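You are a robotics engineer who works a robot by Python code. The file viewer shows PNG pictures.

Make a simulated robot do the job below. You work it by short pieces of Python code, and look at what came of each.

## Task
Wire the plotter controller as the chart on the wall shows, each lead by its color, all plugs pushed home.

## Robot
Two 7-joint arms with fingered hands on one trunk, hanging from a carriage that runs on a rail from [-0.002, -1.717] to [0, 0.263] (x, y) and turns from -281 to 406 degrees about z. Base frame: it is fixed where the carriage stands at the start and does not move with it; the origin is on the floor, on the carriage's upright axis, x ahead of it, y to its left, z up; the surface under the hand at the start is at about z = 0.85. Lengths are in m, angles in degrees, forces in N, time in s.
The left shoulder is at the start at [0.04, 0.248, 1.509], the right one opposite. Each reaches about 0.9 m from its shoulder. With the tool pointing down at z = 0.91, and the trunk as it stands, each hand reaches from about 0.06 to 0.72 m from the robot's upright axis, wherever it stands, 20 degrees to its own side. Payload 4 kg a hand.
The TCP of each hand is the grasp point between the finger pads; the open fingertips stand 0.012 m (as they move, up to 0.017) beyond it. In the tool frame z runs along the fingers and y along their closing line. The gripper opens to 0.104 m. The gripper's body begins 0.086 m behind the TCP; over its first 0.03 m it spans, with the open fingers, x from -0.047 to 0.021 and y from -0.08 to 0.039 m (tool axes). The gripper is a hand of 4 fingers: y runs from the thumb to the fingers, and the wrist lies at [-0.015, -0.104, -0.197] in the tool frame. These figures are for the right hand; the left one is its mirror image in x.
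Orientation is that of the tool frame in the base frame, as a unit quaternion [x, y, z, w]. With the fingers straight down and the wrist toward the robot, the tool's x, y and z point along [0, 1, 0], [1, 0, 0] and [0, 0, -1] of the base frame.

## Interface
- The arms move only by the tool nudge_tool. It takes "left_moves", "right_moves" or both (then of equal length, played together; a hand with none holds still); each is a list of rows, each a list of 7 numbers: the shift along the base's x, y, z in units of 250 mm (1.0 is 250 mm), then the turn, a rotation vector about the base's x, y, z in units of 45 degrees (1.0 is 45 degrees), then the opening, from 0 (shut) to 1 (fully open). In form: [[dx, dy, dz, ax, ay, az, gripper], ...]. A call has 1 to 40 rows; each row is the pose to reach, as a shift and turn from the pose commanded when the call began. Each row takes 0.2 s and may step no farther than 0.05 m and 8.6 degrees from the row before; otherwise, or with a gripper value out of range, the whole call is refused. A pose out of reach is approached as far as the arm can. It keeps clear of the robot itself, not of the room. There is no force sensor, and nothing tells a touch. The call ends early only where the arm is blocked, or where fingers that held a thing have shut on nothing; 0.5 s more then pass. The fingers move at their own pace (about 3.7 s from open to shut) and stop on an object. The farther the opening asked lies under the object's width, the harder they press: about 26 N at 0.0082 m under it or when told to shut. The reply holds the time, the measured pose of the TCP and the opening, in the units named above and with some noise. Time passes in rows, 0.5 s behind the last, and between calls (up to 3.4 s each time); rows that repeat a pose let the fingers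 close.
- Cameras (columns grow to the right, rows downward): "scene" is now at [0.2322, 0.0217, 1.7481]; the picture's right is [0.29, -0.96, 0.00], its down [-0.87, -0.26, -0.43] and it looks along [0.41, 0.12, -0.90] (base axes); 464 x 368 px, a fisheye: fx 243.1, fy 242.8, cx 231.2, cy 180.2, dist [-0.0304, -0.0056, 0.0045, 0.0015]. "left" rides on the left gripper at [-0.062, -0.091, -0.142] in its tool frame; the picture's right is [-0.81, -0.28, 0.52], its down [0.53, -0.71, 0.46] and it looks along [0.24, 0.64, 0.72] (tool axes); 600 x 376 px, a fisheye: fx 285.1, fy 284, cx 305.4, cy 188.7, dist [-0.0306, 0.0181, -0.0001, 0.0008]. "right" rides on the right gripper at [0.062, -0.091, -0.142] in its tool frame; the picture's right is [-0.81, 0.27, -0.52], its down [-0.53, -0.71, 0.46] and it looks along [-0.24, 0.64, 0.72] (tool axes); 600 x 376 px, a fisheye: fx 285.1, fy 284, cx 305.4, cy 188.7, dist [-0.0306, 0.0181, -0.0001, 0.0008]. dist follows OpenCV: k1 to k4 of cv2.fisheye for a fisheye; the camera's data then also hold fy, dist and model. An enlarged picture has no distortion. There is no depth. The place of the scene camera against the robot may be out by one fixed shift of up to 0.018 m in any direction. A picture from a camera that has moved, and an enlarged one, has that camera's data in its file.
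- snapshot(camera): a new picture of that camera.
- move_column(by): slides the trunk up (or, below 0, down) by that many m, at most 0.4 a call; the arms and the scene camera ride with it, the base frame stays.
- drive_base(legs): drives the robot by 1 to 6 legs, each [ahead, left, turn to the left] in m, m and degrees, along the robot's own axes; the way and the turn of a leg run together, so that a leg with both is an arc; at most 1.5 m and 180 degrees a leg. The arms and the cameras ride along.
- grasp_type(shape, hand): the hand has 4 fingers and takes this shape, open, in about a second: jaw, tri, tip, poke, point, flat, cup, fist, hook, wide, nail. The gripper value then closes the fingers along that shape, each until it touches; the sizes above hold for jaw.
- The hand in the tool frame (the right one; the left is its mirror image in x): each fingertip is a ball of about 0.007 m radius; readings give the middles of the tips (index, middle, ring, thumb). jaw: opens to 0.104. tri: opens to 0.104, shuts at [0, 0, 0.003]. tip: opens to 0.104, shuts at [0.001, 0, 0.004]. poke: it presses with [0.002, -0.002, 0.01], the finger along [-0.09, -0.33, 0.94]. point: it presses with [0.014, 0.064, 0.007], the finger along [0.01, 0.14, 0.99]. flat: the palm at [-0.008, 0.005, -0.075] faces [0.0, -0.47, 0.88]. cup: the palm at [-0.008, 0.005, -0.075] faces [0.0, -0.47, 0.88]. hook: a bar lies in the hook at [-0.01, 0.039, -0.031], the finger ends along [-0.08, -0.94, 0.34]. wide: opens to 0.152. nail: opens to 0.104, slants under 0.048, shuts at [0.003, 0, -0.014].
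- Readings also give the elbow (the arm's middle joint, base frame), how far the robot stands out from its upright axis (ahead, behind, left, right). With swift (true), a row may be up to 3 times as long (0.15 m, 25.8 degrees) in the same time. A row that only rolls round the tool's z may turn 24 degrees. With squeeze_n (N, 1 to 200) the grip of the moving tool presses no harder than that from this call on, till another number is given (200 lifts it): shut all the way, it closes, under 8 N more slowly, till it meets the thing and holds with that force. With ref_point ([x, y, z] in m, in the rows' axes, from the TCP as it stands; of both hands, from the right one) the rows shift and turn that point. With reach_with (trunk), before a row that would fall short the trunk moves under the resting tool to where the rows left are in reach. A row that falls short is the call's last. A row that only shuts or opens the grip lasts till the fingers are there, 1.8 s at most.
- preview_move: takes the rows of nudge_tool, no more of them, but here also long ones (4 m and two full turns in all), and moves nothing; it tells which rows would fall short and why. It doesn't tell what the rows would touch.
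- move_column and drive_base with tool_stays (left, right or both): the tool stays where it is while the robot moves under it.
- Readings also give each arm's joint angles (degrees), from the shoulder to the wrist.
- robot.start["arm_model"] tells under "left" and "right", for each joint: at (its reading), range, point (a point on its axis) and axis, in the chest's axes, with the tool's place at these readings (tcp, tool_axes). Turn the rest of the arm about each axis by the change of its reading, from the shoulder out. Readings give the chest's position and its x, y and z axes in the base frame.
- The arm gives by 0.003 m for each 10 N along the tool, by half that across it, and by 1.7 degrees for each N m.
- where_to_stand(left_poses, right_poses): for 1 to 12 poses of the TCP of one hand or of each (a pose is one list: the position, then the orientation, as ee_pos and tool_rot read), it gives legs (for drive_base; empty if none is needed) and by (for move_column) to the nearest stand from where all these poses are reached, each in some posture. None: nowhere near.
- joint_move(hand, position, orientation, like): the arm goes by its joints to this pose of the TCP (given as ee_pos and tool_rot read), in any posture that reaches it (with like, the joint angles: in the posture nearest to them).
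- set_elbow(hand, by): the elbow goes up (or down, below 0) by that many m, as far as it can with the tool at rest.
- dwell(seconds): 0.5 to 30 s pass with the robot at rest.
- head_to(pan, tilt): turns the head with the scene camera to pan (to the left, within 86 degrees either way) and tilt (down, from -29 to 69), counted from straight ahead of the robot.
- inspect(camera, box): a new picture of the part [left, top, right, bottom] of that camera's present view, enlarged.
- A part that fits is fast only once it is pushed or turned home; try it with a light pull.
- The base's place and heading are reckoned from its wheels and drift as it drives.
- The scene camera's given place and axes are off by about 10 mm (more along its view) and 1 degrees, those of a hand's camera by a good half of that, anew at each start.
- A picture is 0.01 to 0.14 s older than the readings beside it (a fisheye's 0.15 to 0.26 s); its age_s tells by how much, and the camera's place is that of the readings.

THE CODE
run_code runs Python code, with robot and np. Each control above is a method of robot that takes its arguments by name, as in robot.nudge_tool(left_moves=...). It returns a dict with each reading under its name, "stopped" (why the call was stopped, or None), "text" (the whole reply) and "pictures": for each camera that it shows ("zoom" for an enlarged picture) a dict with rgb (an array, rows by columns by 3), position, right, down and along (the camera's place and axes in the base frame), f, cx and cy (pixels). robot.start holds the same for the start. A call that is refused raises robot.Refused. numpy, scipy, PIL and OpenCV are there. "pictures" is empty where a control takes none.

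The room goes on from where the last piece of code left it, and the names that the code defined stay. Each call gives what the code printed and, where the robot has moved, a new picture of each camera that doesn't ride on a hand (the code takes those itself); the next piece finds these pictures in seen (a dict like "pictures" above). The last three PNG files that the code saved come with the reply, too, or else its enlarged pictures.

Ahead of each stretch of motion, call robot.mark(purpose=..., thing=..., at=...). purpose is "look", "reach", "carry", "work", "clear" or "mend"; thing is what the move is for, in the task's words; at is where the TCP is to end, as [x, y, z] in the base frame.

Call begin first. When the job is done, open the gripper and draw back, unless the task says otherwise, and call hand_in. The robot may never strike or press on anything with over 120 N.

Request:
begin()

```text
The code runs in /workdir/runs/start0.
time_s: 0.0
left_ee_pos: [0.323, 0.3714, 1.1525]
left_tool_rot: [0.707, 0.707, -0.001, 0.0]
left_grip_width: 0.1036
left_shape: jaw
left_fingertips: [[-0.0059, 0.0579, 0.0034], [0.0114, 0.0588, 0.0042], [0.0281, 0.0603, 0.0005], [0.0004, -0.0589, 0.0025]]
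left_joint angles: [-38.5, 21.8, 27.6, 142.7, 33.9, -72.0, 2.1]
left_elbow: [-0.1272, 0.3838, 1.2601]
right_ee_pos: [0.3828, 0.0687, 1.1268]
right_tool_rot: [0.707, 0.707, 0.001, 0.0]
right_grip_width: 0.1037
right_shape: jaw
right_fingertips: [[0.0057, 0.0582, 0.0024], [-0.0107, 0.059, 0.0044], [-0.0283, 0.0595, -0.0002], [0.0001, -0.0592, 0.0019]]
right_joint angles: [16.7, 5.1, -61.5, 112.7, -15.5, -98.0, 58.2]
right_elbow: [0.1502, -0.2482, 1.2012]
trunk travel left (down, up): [-0.631, 0.132]
robot x, y, heading: [0.0049, 0.0023, 0.2]
stands out: [0.459, 0.192, 0.457, 0.326]
chest position: [0.0005, 0.0007, 1.5088]
chest axes: [[1.0, 0.0, 0.0], [0.0, 1.0, 0.0], [0.0, 0.0, 1.0]]
head pan, tilt: [16.7, 64.6]
at 0 s; pictures: scene
```

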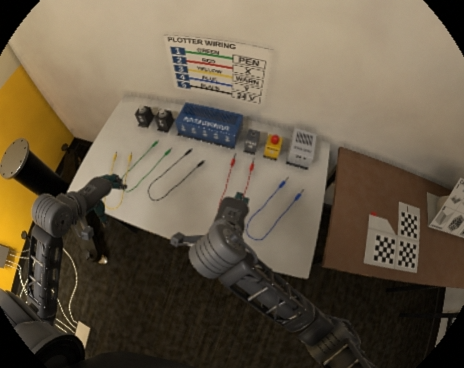

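```python
import json
from PIL import Image
print({k:v for k,v in robot.start.items() if k not in ('pictures','text')})
p=robot.start['pictures']['scene']
print({k:v for k,v in p.items() if k!='rgb'})
z1=robot.inspect(camera='scene',box=[160,25,280,115])
z2=robot.inspect(camera='scene',box=[125,90,245,180])
z3=robot.inspect(camera='scene',box=[215,100,335,190])
print(z1['text'])
print({k:(v if k!='rgb' else v.shape) for k,v in z1['pictures']['zoom'].items()})
```

```text
{'stopped': None, 'time_s': 0.0, 'left_ee_pos': [0.323, 0.3714, 1.1525], 'left_tool_rot': [0.707, 0.707, -0.001, 0.0], 'left_grip_width': 0.1036, 'left_shape': 'jaw', 'left_fingertips': [[-0.0059, 0.0579, 0.0034], [0.0114, 0.0588, 0.0042], [0.0281, 0.0603, 0.0005], [0.0004, -0.0589, 0.0025]], 'left_joint angles': [-38.5, 21.8, 27.6, 142.7, 33.9, -72.0, 2.1], 'left_elbow': [-0.1272, 0.3838, 1.2601], 'right_ee_pos': [0.3828, 0.0687, 1.1268], 'right_tool_rot': [0.707, 0.707, 0.001, 0.0], 'right_grip_width': 0.1037, 'right_shape': 'jaw', 'right_fingertips': [[0.0057, 0.0582, 0.0024], [-0.0107, 0.059, 0.0044], [-0.0283, 0.0595, -0.0002], [0.0001, -0.0592, 0.0019]], 'right_joint angles': [16.7, 5.1, -61.5, 112.7, -15.5, -98.0, 58.2], 'right_elbow': [0.1502, -0.2482, 1.2012], 'trunk travel left (down, up)': [-0.631, 0.132], 'robot x, y, heading': [0.0049, 0.0023, 0.2], 'stands out': [0.459, 0.192, 0.457, 0.326], 'chest position': [0.0005, 0.0007, 1.5088], 'chest axes': [[1.0, 0.0, 0.0], [0.0, 1.0, 0.0], [0.0, 0.0, 1.0]], 'head pan, tilt': [16.7, 64.6], 'arm_model': {'left': {'at': [-38.46, 21.79, 27.59, 142.69, 33.93, -72.05, 2.08], 'range': [[-66.0, 170.0], [-23.0, 147.0], [-147.0, 147.0], [2.0, 144.0], [-164.0, 164.0], [-115.0, 115.0], [-172.0, 172.0]], 'point': [[0.04, 0.1765, 0.0], [0.04, 0.2483, 0.0], [-0.0162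, 0.2844, -0.0708], [-0.1227, 0.382, -0.2487], [-0.0076, 0.3955, -0.2358], [0.2182, 0.3872, -0.1579], [0.2513, 0.3872, -0.2019]], 'axis': [[0.0, -1.0, 0.0], [0.7831, 0.0, -0.6219], [0.5775, -0.3713, 0.7271], [0.158, -0.8229, -0.5457], [-0.9448, 0.0347, -0.3258], [-0.0291, -0.9993, -0.0218], [-0.6017, 0.0001, 0.7987]], 'slides': [False, False, False, False, False, False, False], 'tcp': [0.3226, 0.3722, -0.3552], 'tool_axes': [[0.0001, 1.0, -0.0001], [1.0, -0.0001, -0.0002], [-0.0002, -0.0001, -1.0]]}, 'right': {'at': [16.7, 5.11, -61.46, 112.68, -15.52, -98.03, 58.22], 'range': [[-66.0, 170.0], [-23.0, 147.0], [-147.0, 147.0], [2.0, 144.0], [-164.0, 164.0], [-115.0, 115.0], [-172.0, 172.0]], 'point': [[0.04, -0.1765, 0.0], [0.04, -0.2483, 0.0], [0.0679, -0.2569, -0.0928], [0.1476, -0.2503, -0.3076], [0.1989, -0.1477, -0.2861], [0.2784, 0.0534, -0.1844], [0.3115, 0.0534, -0.2284]], 'axis': [[0.0, -1.0, 0.0], [-0.9578, 0.0, -0.2873], [0.2862, -0.0891, -0.954], [0.8292, -0.4759, 0.2932], [0.3327, 0.8417, 0.4253], [0.6788, -0.5268, 0.5115], [0.6018, -0.0001, -0.7987]], 'slides': [False, False, False, False, False, False, False], 'tcp': [0.3828, 0.0684, -0.3817], 'tool_axes': [[0.0003, 1.0, 0.0001], [1.0, -0.0003, -0.0001], [-0.0001, 0.0001, -1.0]]}}}
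{'position': array([0.2322, 0.0217, 1.7481]), 'right': array([ 0.2877, -0.9577,  0.    ]), 'down': array([-0.8652, -0.2599, -0.4288]), 'along': array([ 0.4107,  0.1234, -0.9034]), 'f': 243.1, 'cx': 231.2, 'cy': 180.2, 'fy': 242.8, 'dist': array([-0.0304, -0.0056,  0.0045,  0.0015]), 'model': 'fisheye', 'age_s': 0.239}
3.16 times; it has an f, cx and cy of its own
{'position': array([0.2322, 0.0217, 1.7481]), 'right': array([ 0.2877, -0.9577,  0.    ]), 'down': array([-0.8652, -0.2599, -0.4288]), 'along': array([ 0.4107,  0.1234, -0.9034]), 'f': 768.8, 'cx': 277.7, 'cy': 641.0, 'age_s': 0.239, 'rgb': (464, 464, 3)}
at 0 s; pictures: 002_zoom.png, 003_zoom.png, 004_zoom.png
```

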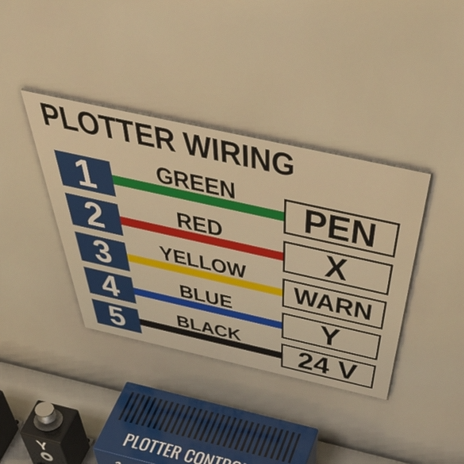

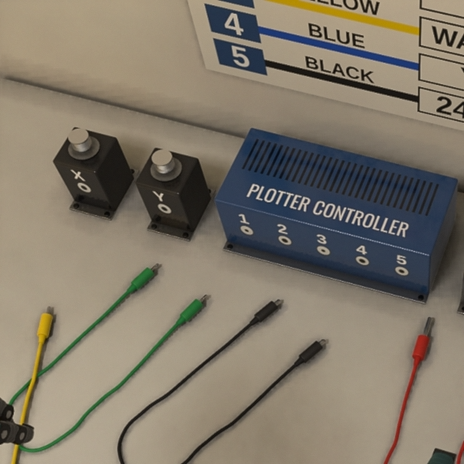

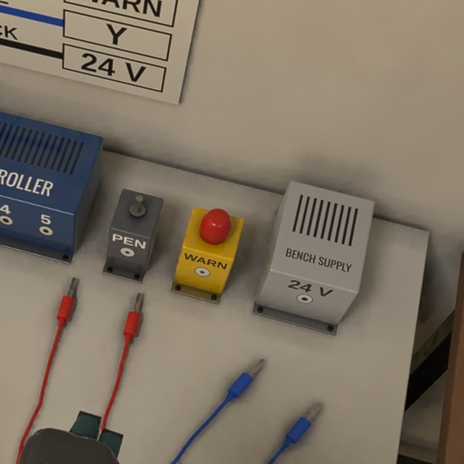

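```python
def save(pic,name,scale=1):
    im=Image.fromarray(pic['rgb'])
    if scale!=1: im=im.resize((int(im.width*scale),int(im.height*scale)),Image.LANCZOS)
    im.save(name)
L0=robot.snapshot(camera='left')['pictures']['left']
R0=robot.snapshot(camera='right')['pictures']['right']
S0=robot.snapshot(camera='scene')['pictures']['scene']
save(L0,'L0.png',2);save(R0,'R0.png',2);save(S0,'S0.png',3)
for p in (L0,R0): print({k:v for k,v in p.items() if k!='rgb'})
```

```text
{'position': array([0.2314, 0.3114, 1.2956]), 'right': array([-0.2726, -0.8113, -0.5172]), 'down': array([-0.714 ,  0.5309, -0.4564]), 'along': array([ 0.6449,  0.2449, -0.724 ]), 'f': 285.1, 'cx': 305.4, 'cy': 188.7, 'fy': 284.0, 'dist': array([-0.0306,  0.0181, -0.0001,  0.0008]), 'model': 'fisheye', 'age_s': 0.227}
{'position': array([0.2933, 0.1315, 1.2693]), 'right': array([ 0.2737, -0.8115,  0.5162]), 'down': array([-0.7136, -0.5313, -0.4568]), 'along': array([ 0.6449, -0.2434, -0.7244]), 'f': 285.1, 'cx': 305.4, 'cy': 188.7, 'fy': 284.0, 'dist': array([-0.0306,  0.0181, -0.0001,  0.0008]), 'model': 'fisheye', 'age_s': 0.194}
at 0 s; pictures: L0.png, R0.png, S0.png
```

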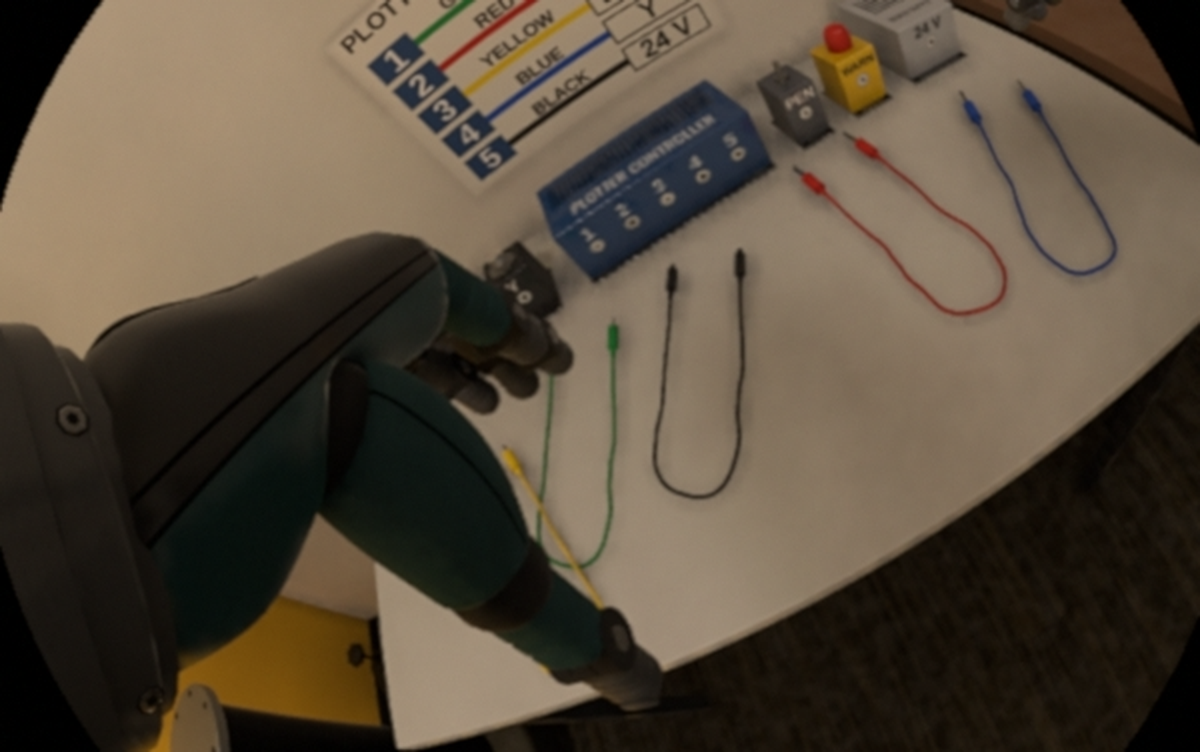

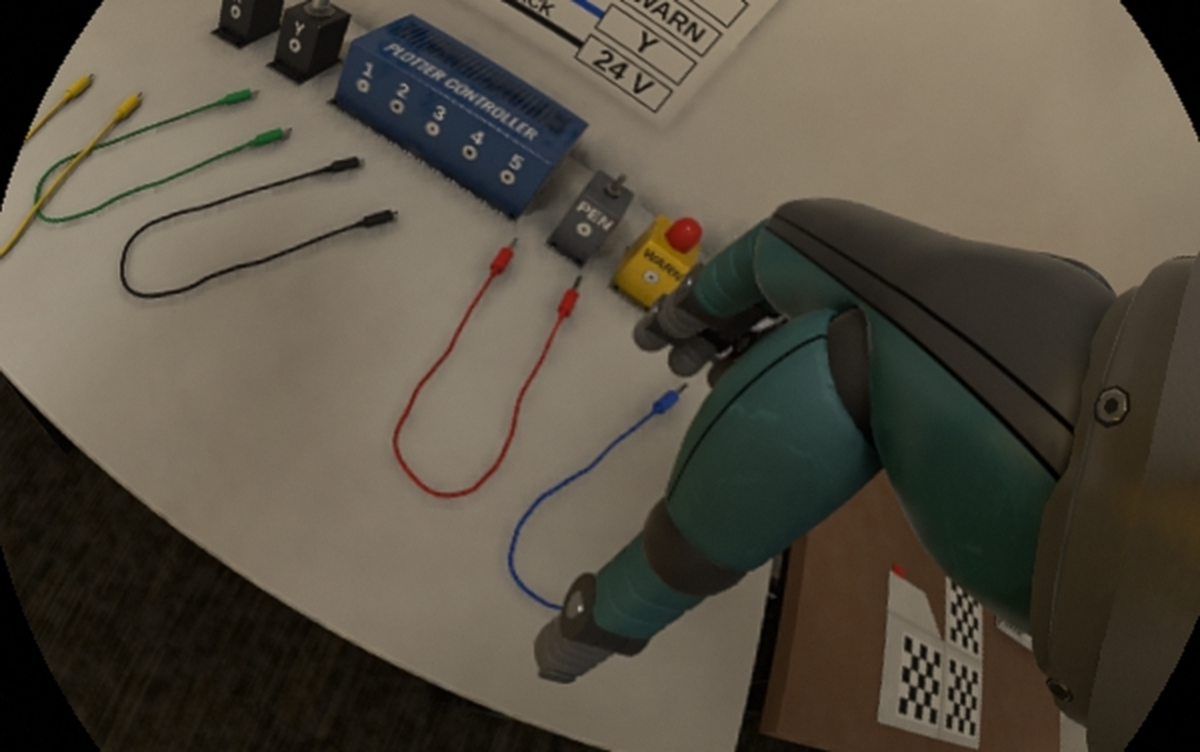

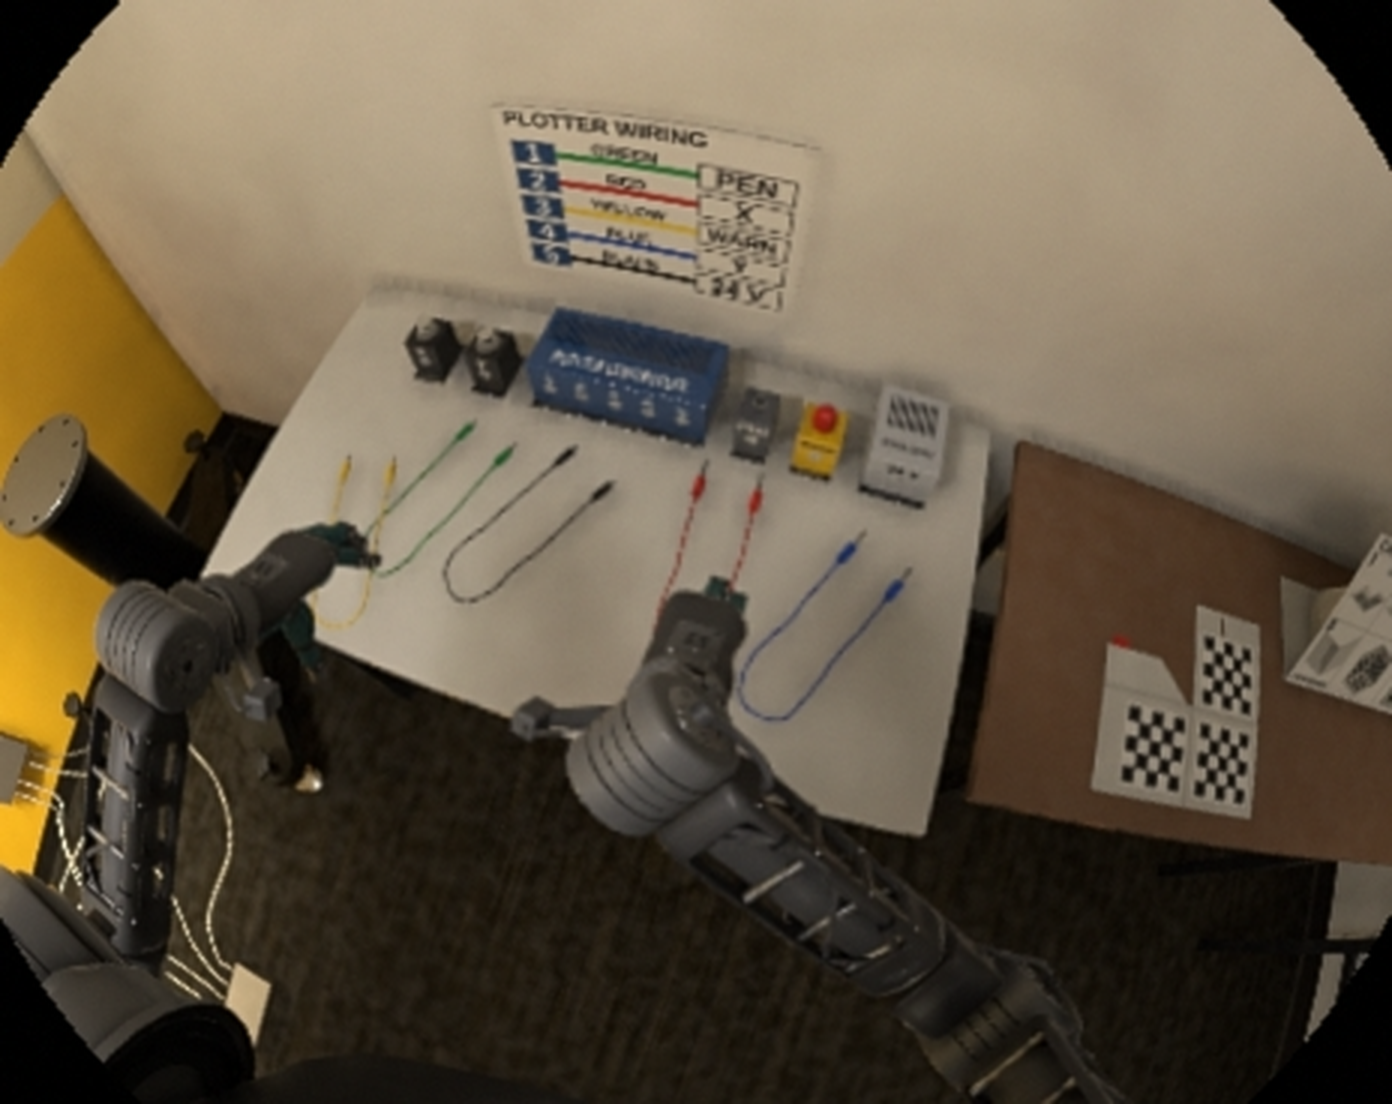

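```python
import cv2
def zoom(cam,box):
    return robot.inspect(camera=cam,box=[float(b) for b in box])['pictures']['zoom']
Z={}
Z['R_a']=zoom('right',[160,15,280,115])
Z['R_b']=zoom('right',[220,90,340,190])
Z['L_a']=zoom('left',[270,50,390,160])
for k in Z:
    print(k,Z[k]['rgb'].shape,Z[k]['f'],Z[k]['cx'],Z[k]['cy'],Z[k]['along'])
    save(Z[k],k+'.png',1.5)
```

```text
R_a (600, 600, 3) 1041.1 695.1 855.3 [ 0.6449 -0.2434 -0.7244]
R_b (600, 600, 3) 1326.1 430.7 546.5 [ 0.6449 -0.2434 -0.7244]
L_a (600, 600, 3) 1265.3 172.9 715.6 [ 0.6449  0.2449 -0.724 ]
at 0 s; pictures: R_a.png, R_b.png, L_a.png
```

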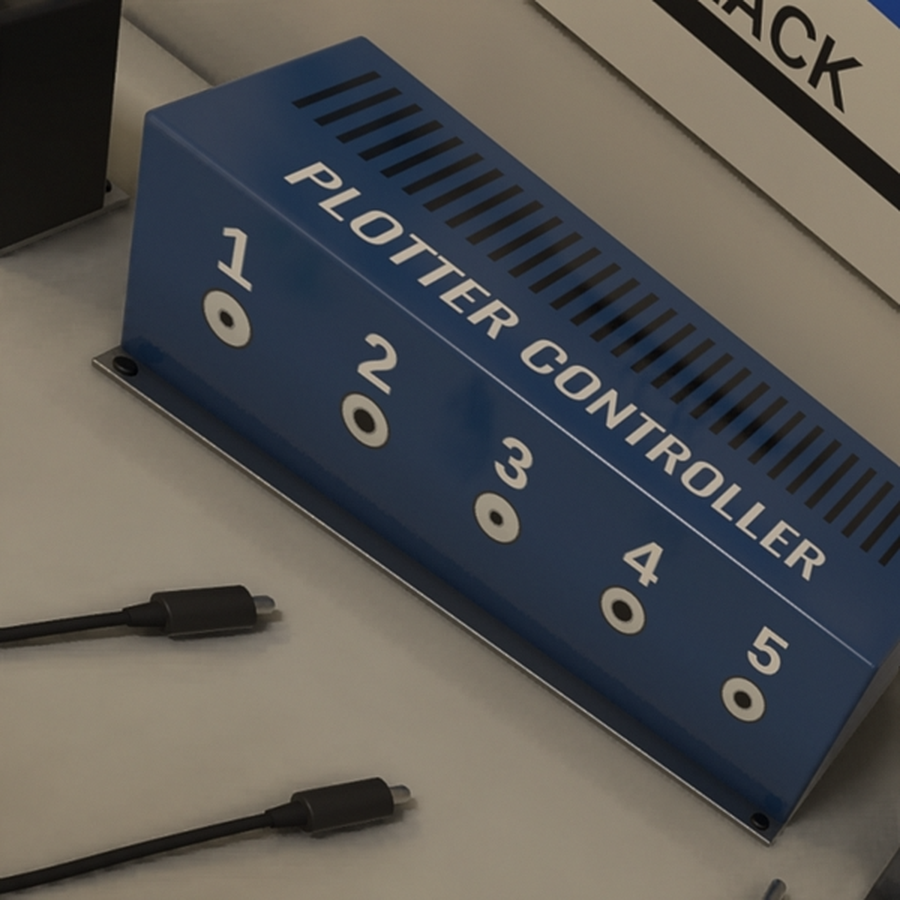

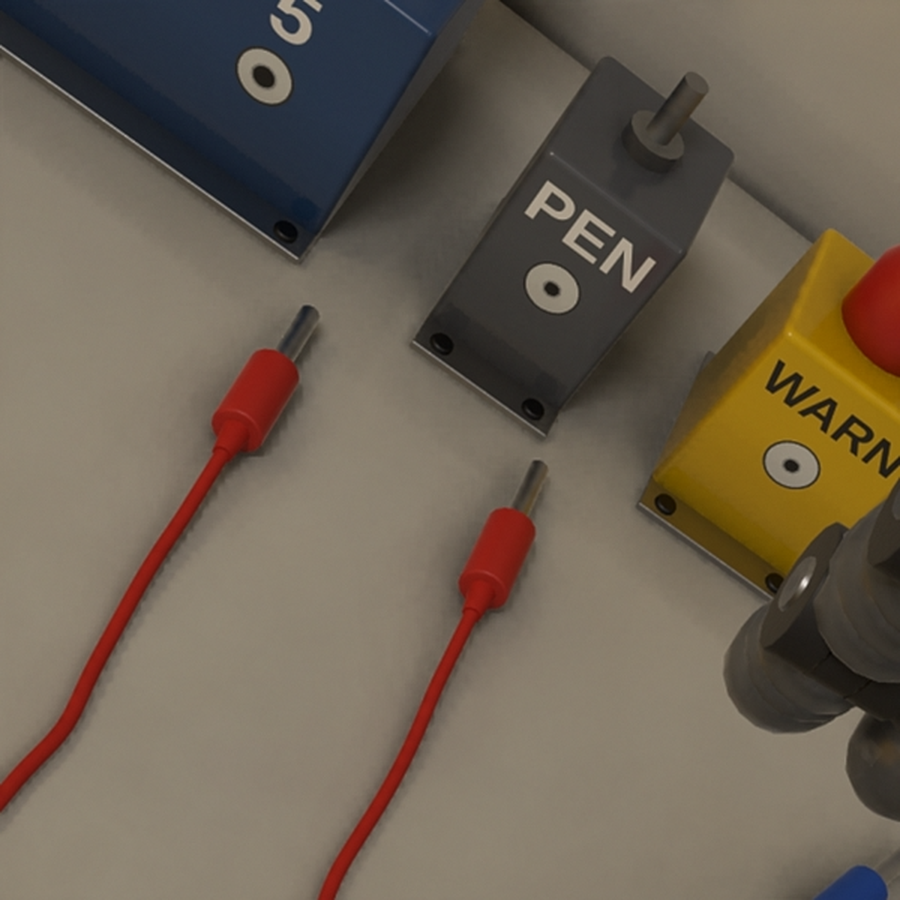

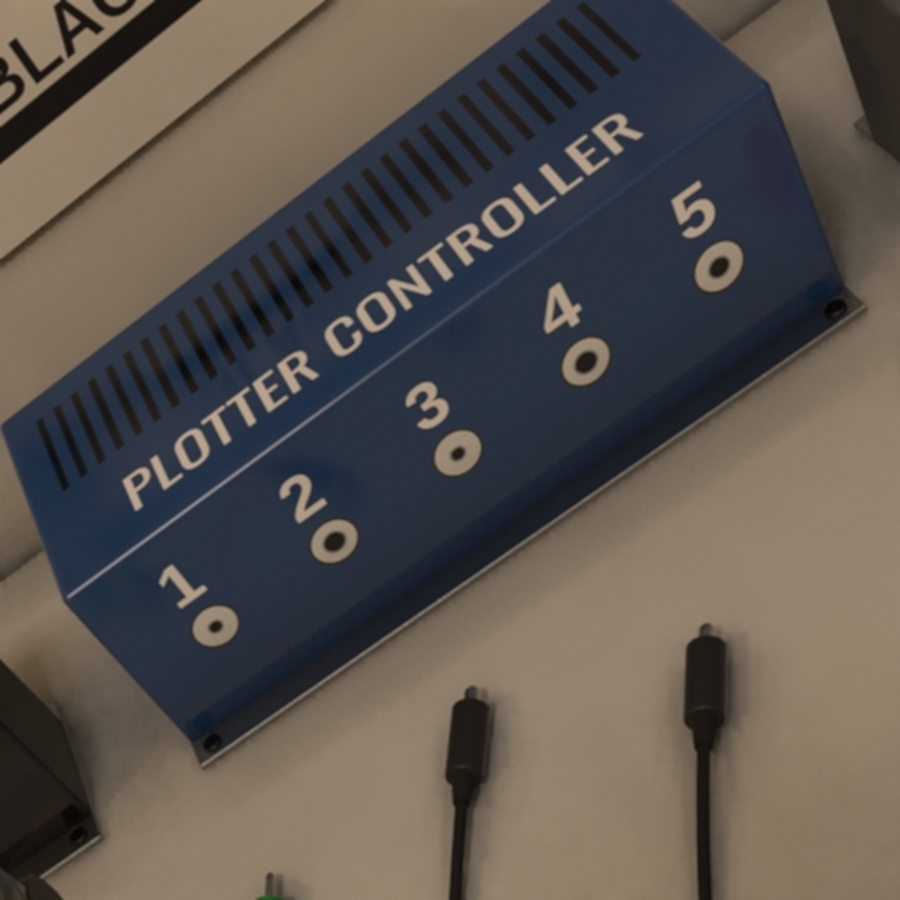

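```python
def zc(cam,u,v,s):
    return zoom(cam,[u-s/2,v-s/2,u+s/2,v+s/2])
def montage(pics,name,cols=3,size=450):
    rows=(len(pics)+cols-1)//cols
    M=Image.new('RGB',(cols*size,rows*size))
    for i,p in enumerate(pics):
        a=p['rgb'] if isinstance(p,dict) else p
        M.paste(Image.fromarray(a).resize((size,size),Image.LANCZOS),((i%cols)*size,(i//cols)*size))
    M.save(name)
Z['R_y']=zc('right',52,50,56)
Z['R_g']=zc('right',127,58,56)
Z['R_k']=zc('right',181,95,56)
Z['R_r']=zc('right',268,140,56)
Z['R_bl']=zc('right',333,200,56)
Z['R_xy']=zc('right',135,29,56)
montage([Z[k] for k in ['R_y','R_g','R_k','R_r','R_bl','R_xy']],'m1.png',3,600)
Z['L_y']=zc('left',256,230,56)
Z['L_g']=zc('left',306,168,56)
Z['L_k']=zc('left',353,135,56)
Z['L_r']=zc('left',419,82,56)
Z['L_bl']=zc('left',500,52,56)
Z['L_24']=zc('left',450,29,56)
montage([Z[k] for k in ['L_y','L_g','L_k','L_r','L_bl','L_24']],'m2.png',3,600)
for k in Z: print(k,Z[k]['f'],Z[k]['cx'],Z[k]['cy'],Z[k]['along'])
```

```text
R_a 1041.1 695.1 855.3 [ 0.6449 -0.2434 -0.7244]
R_b 1326.1 430.7 546.5 [ 0.6449 -0.2434 -0.7244]
L_a 1265.3 172.9 715.6 [ 0.6449  0.2449 -0.724 ]
R_y 376.1 806.3 806.3 [ 0.6449 -0.2434 -0.7244]
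R_g 1390.0 1463.9 1161.0 [ 0.6449 -0.2434 -0.7244]
R_k 2093.9 1354.7 1101.1 [ 0.6449 -0.2434 -0.7244]
R_r 2238.3 606.0 698.6 [ 0.6449 -0.2434 -0.7244]
R_bl 2238.3 78.4 208.3 [ 0.6449 -0.2434 -0.7244]
R_xy 1308.7 1389.1 1326.2 [ 0.6449 -0.2434 -0.7244]
L_y 2238.3 703.8 -40.0 [ 0.6449  0.2449 -0.724 ]
L_g 2238.3 295.2 465.3 [ 0.6449  0.2449 -0.724 ]
L_k 2238.3 -91.7 743.1 [ 0.6449  0.2449 -0.724 ]
L_r 2128.2 -680.8 1225.9 [ 0.6449  0.2449 -0.724 ]
L_bl 1212.2 -865.1 1127.0 [ 0.6449  0.2449 -0.724 ]
L_24 1485.3 -696.3 1402.3 [ 0.6449  0.2449 -0.724 ]
at 0 s; pictures: m1.png, m2.png
```

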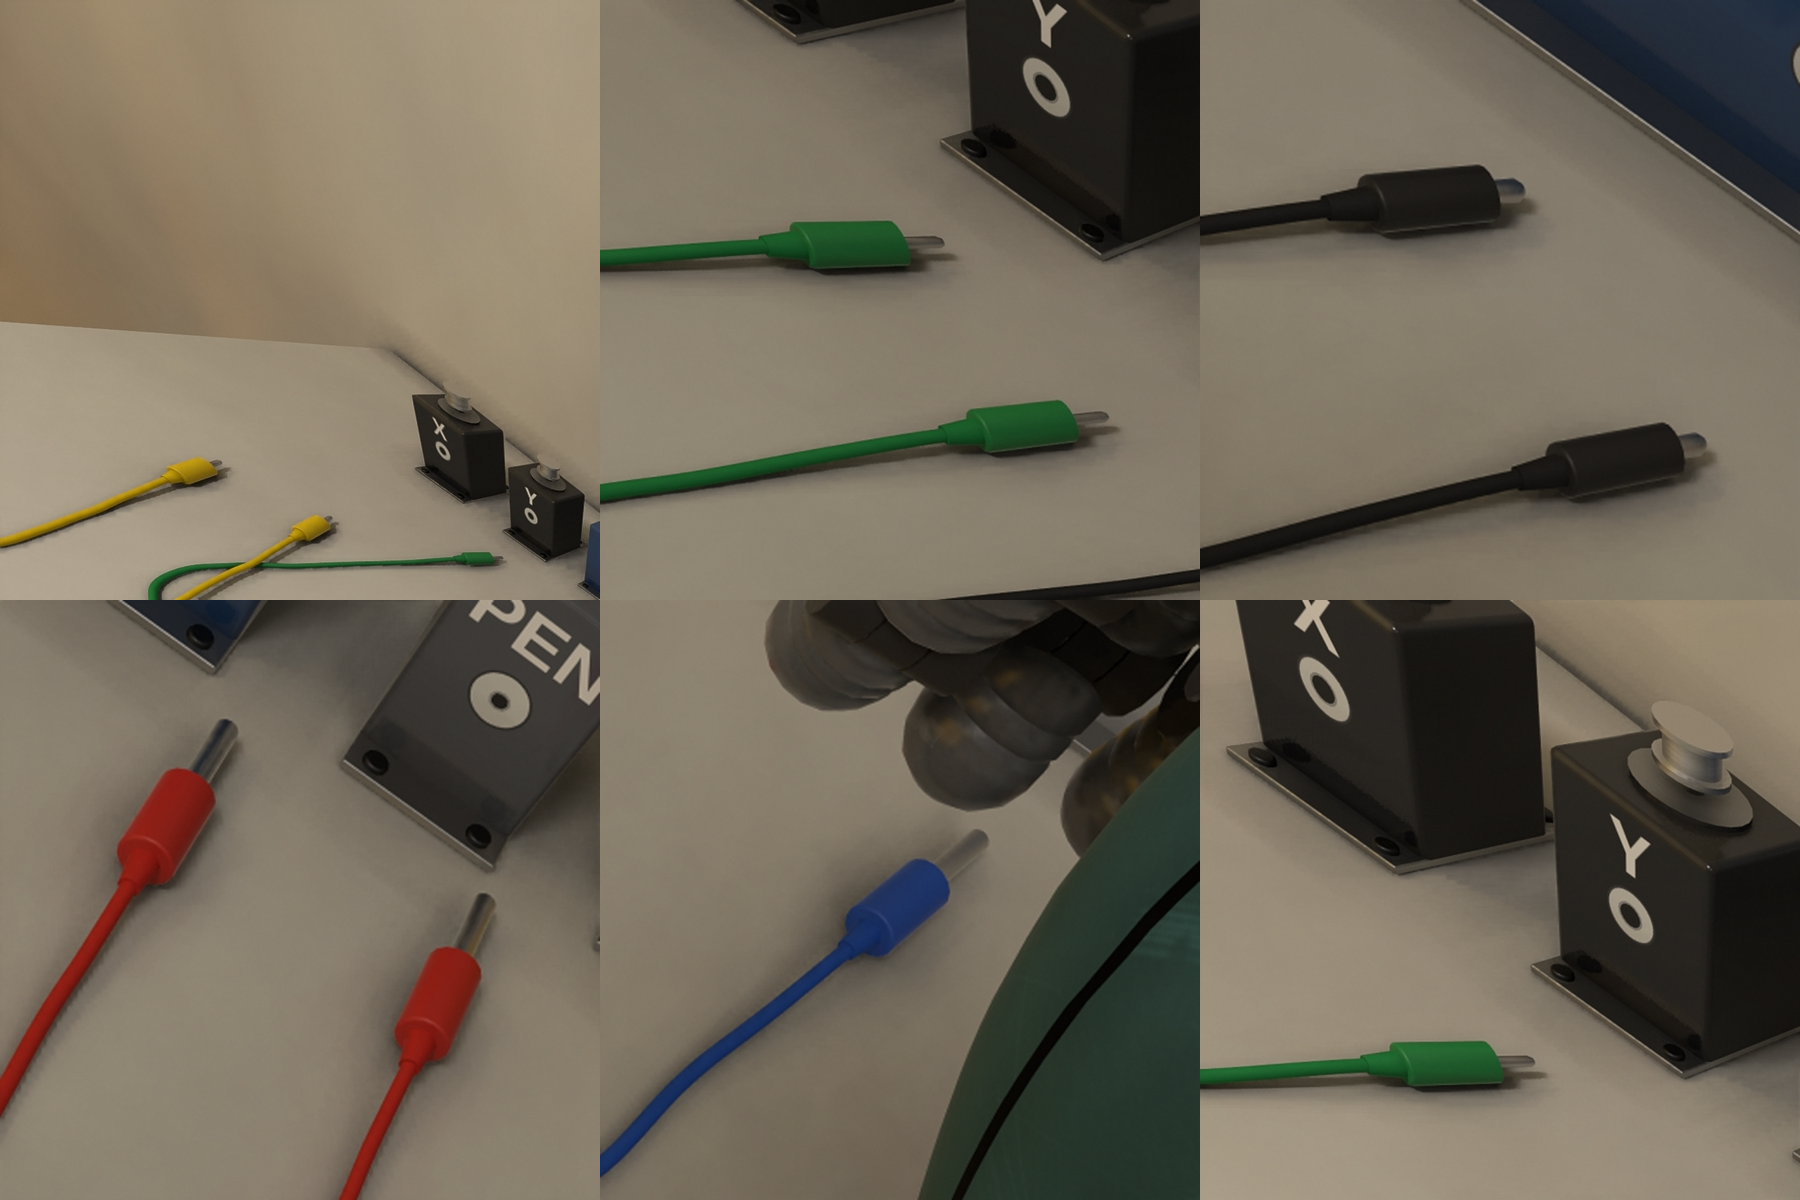

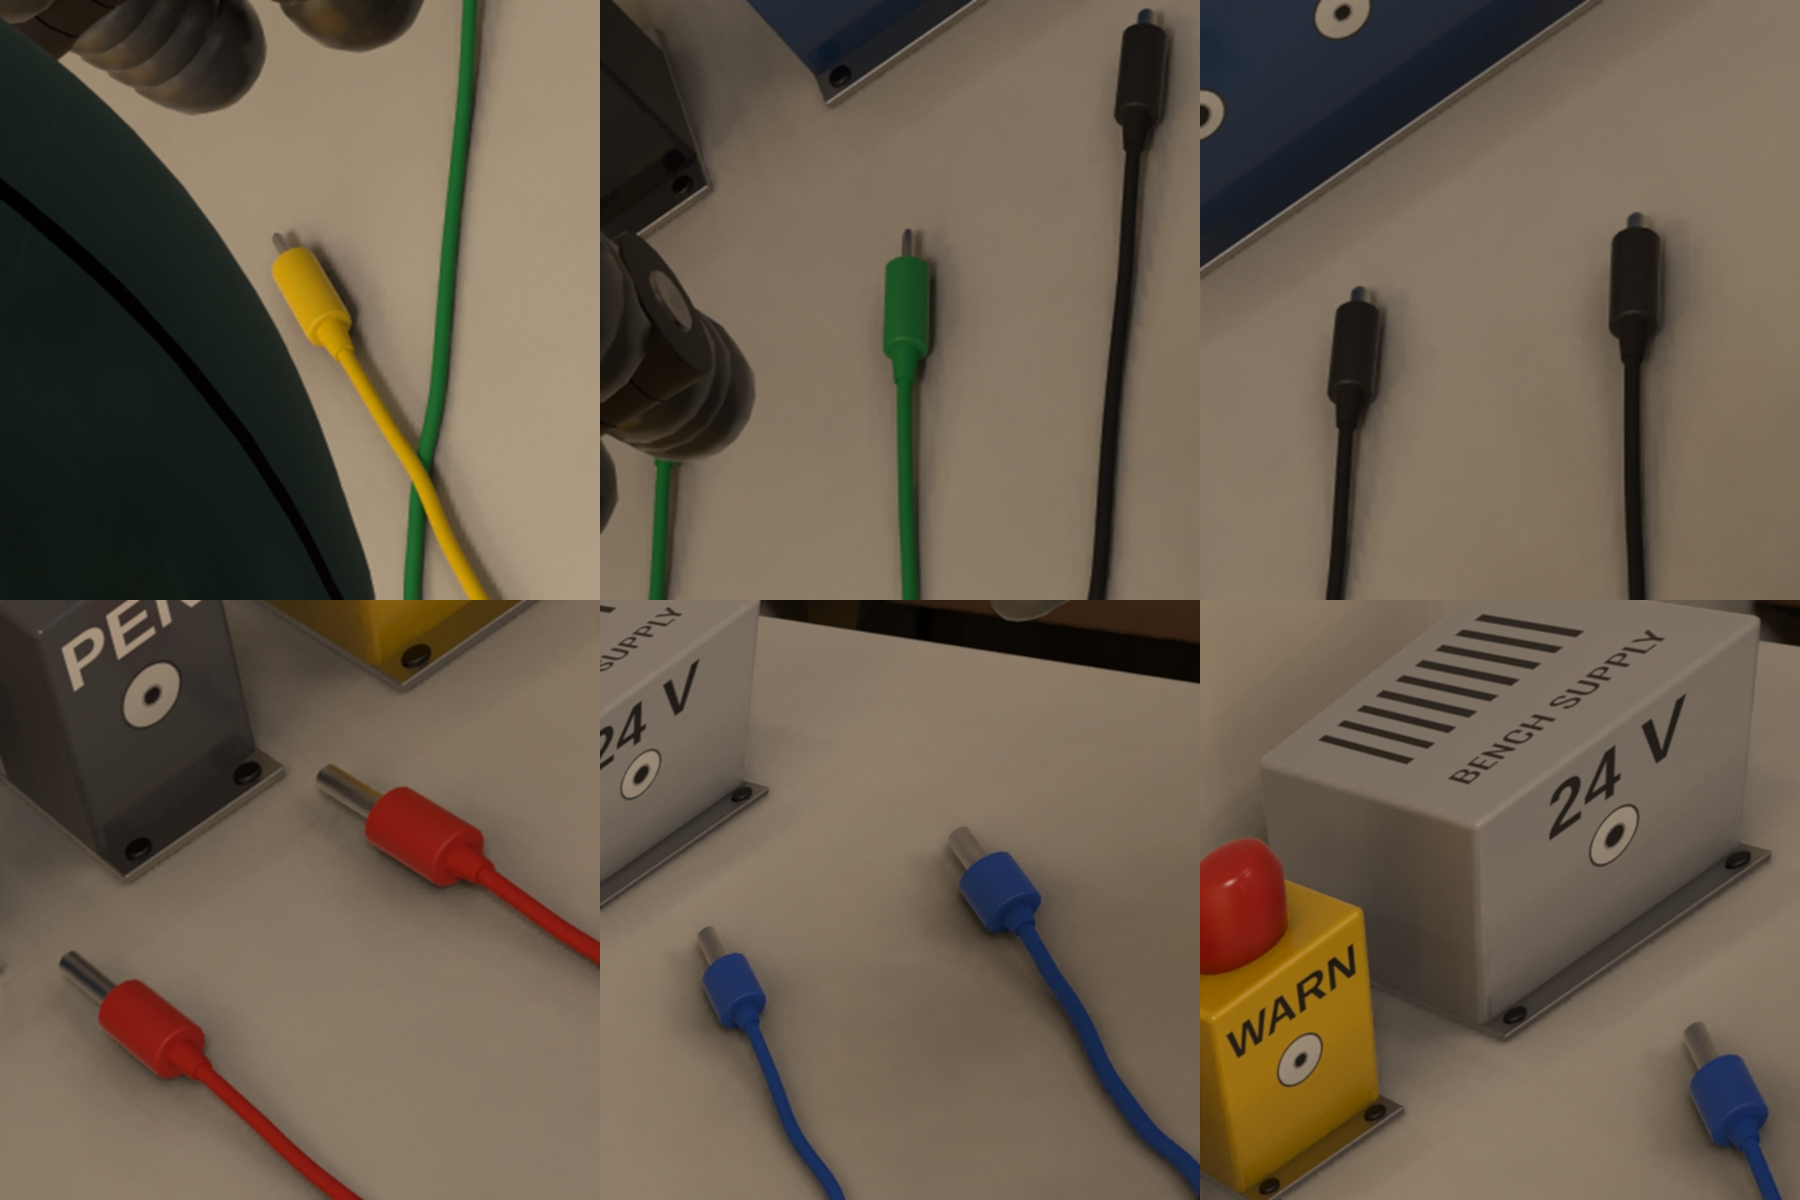

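```python
Z['S_xy']=zc('scene',154,120,50)
Z['S_c1']=zc('scene',192,130,50)
Z['S_c2']=zc('scene',235,143,50)
Z['S_w']=zc('scene',287,152,50)
Z['S_y']=zc('scene',122,160,50)
Z['S_g']=zc('scene',162,150,50)
montage([Z[k] for k in ['S_xy','S_c1','S_c2','S_w','S_y','S_g']],'m1.png',3,600)
Z['S_k']=zc('scene',195,158,50)
Z['S_r']=zc('scene',243,163,50)
Z['S_b']=zc('scene',291,190,50)
Z['S_yl']=zc('scene',120,190,70)
montage([Z[k] for k in ['S_k','S_r','S_b','S_yl']],'m2.png',3,600)
for k in Z:
    if k[0]=='S': print(k,Z[k]['f'],Z[k]['cx'],Z[k]['cy'],Z[k]['position'])
```

```text
S_xy 1730.9 832.1 702.5 [0.2322 0.0217 1.7481]
S_c1 1730.9 526.0 607.8 [0.2322 0.0217 1.7481]
S_c2 1730.9 203.6 503.5 [0.2322 0.0217 1.7481]
S_w 1730.9 -184.4 444.7 [0.2322 0.0217 1.7481]
S_y 1716.8 1086.3 395.9 [0.2322 0.0217 1.7481]
S_g 1730.9 753.7 463.3 [0.2322 0.0217 1.7481]
S_k 1730.9 497.8 396.4 [0.2322 0.0217 1.7481]
S_r 1730.9 145.7 357.1 [0.2322 0.0217 1.7481]
S_b 1730.9 -211.6 157.7 [0.2322 0.0217 1.7481]
S_yl 1214.9 859.3 173.4 [0.2322 0.0217 1.7481]
at 0 s; pictures: m1.png, m2.png
```

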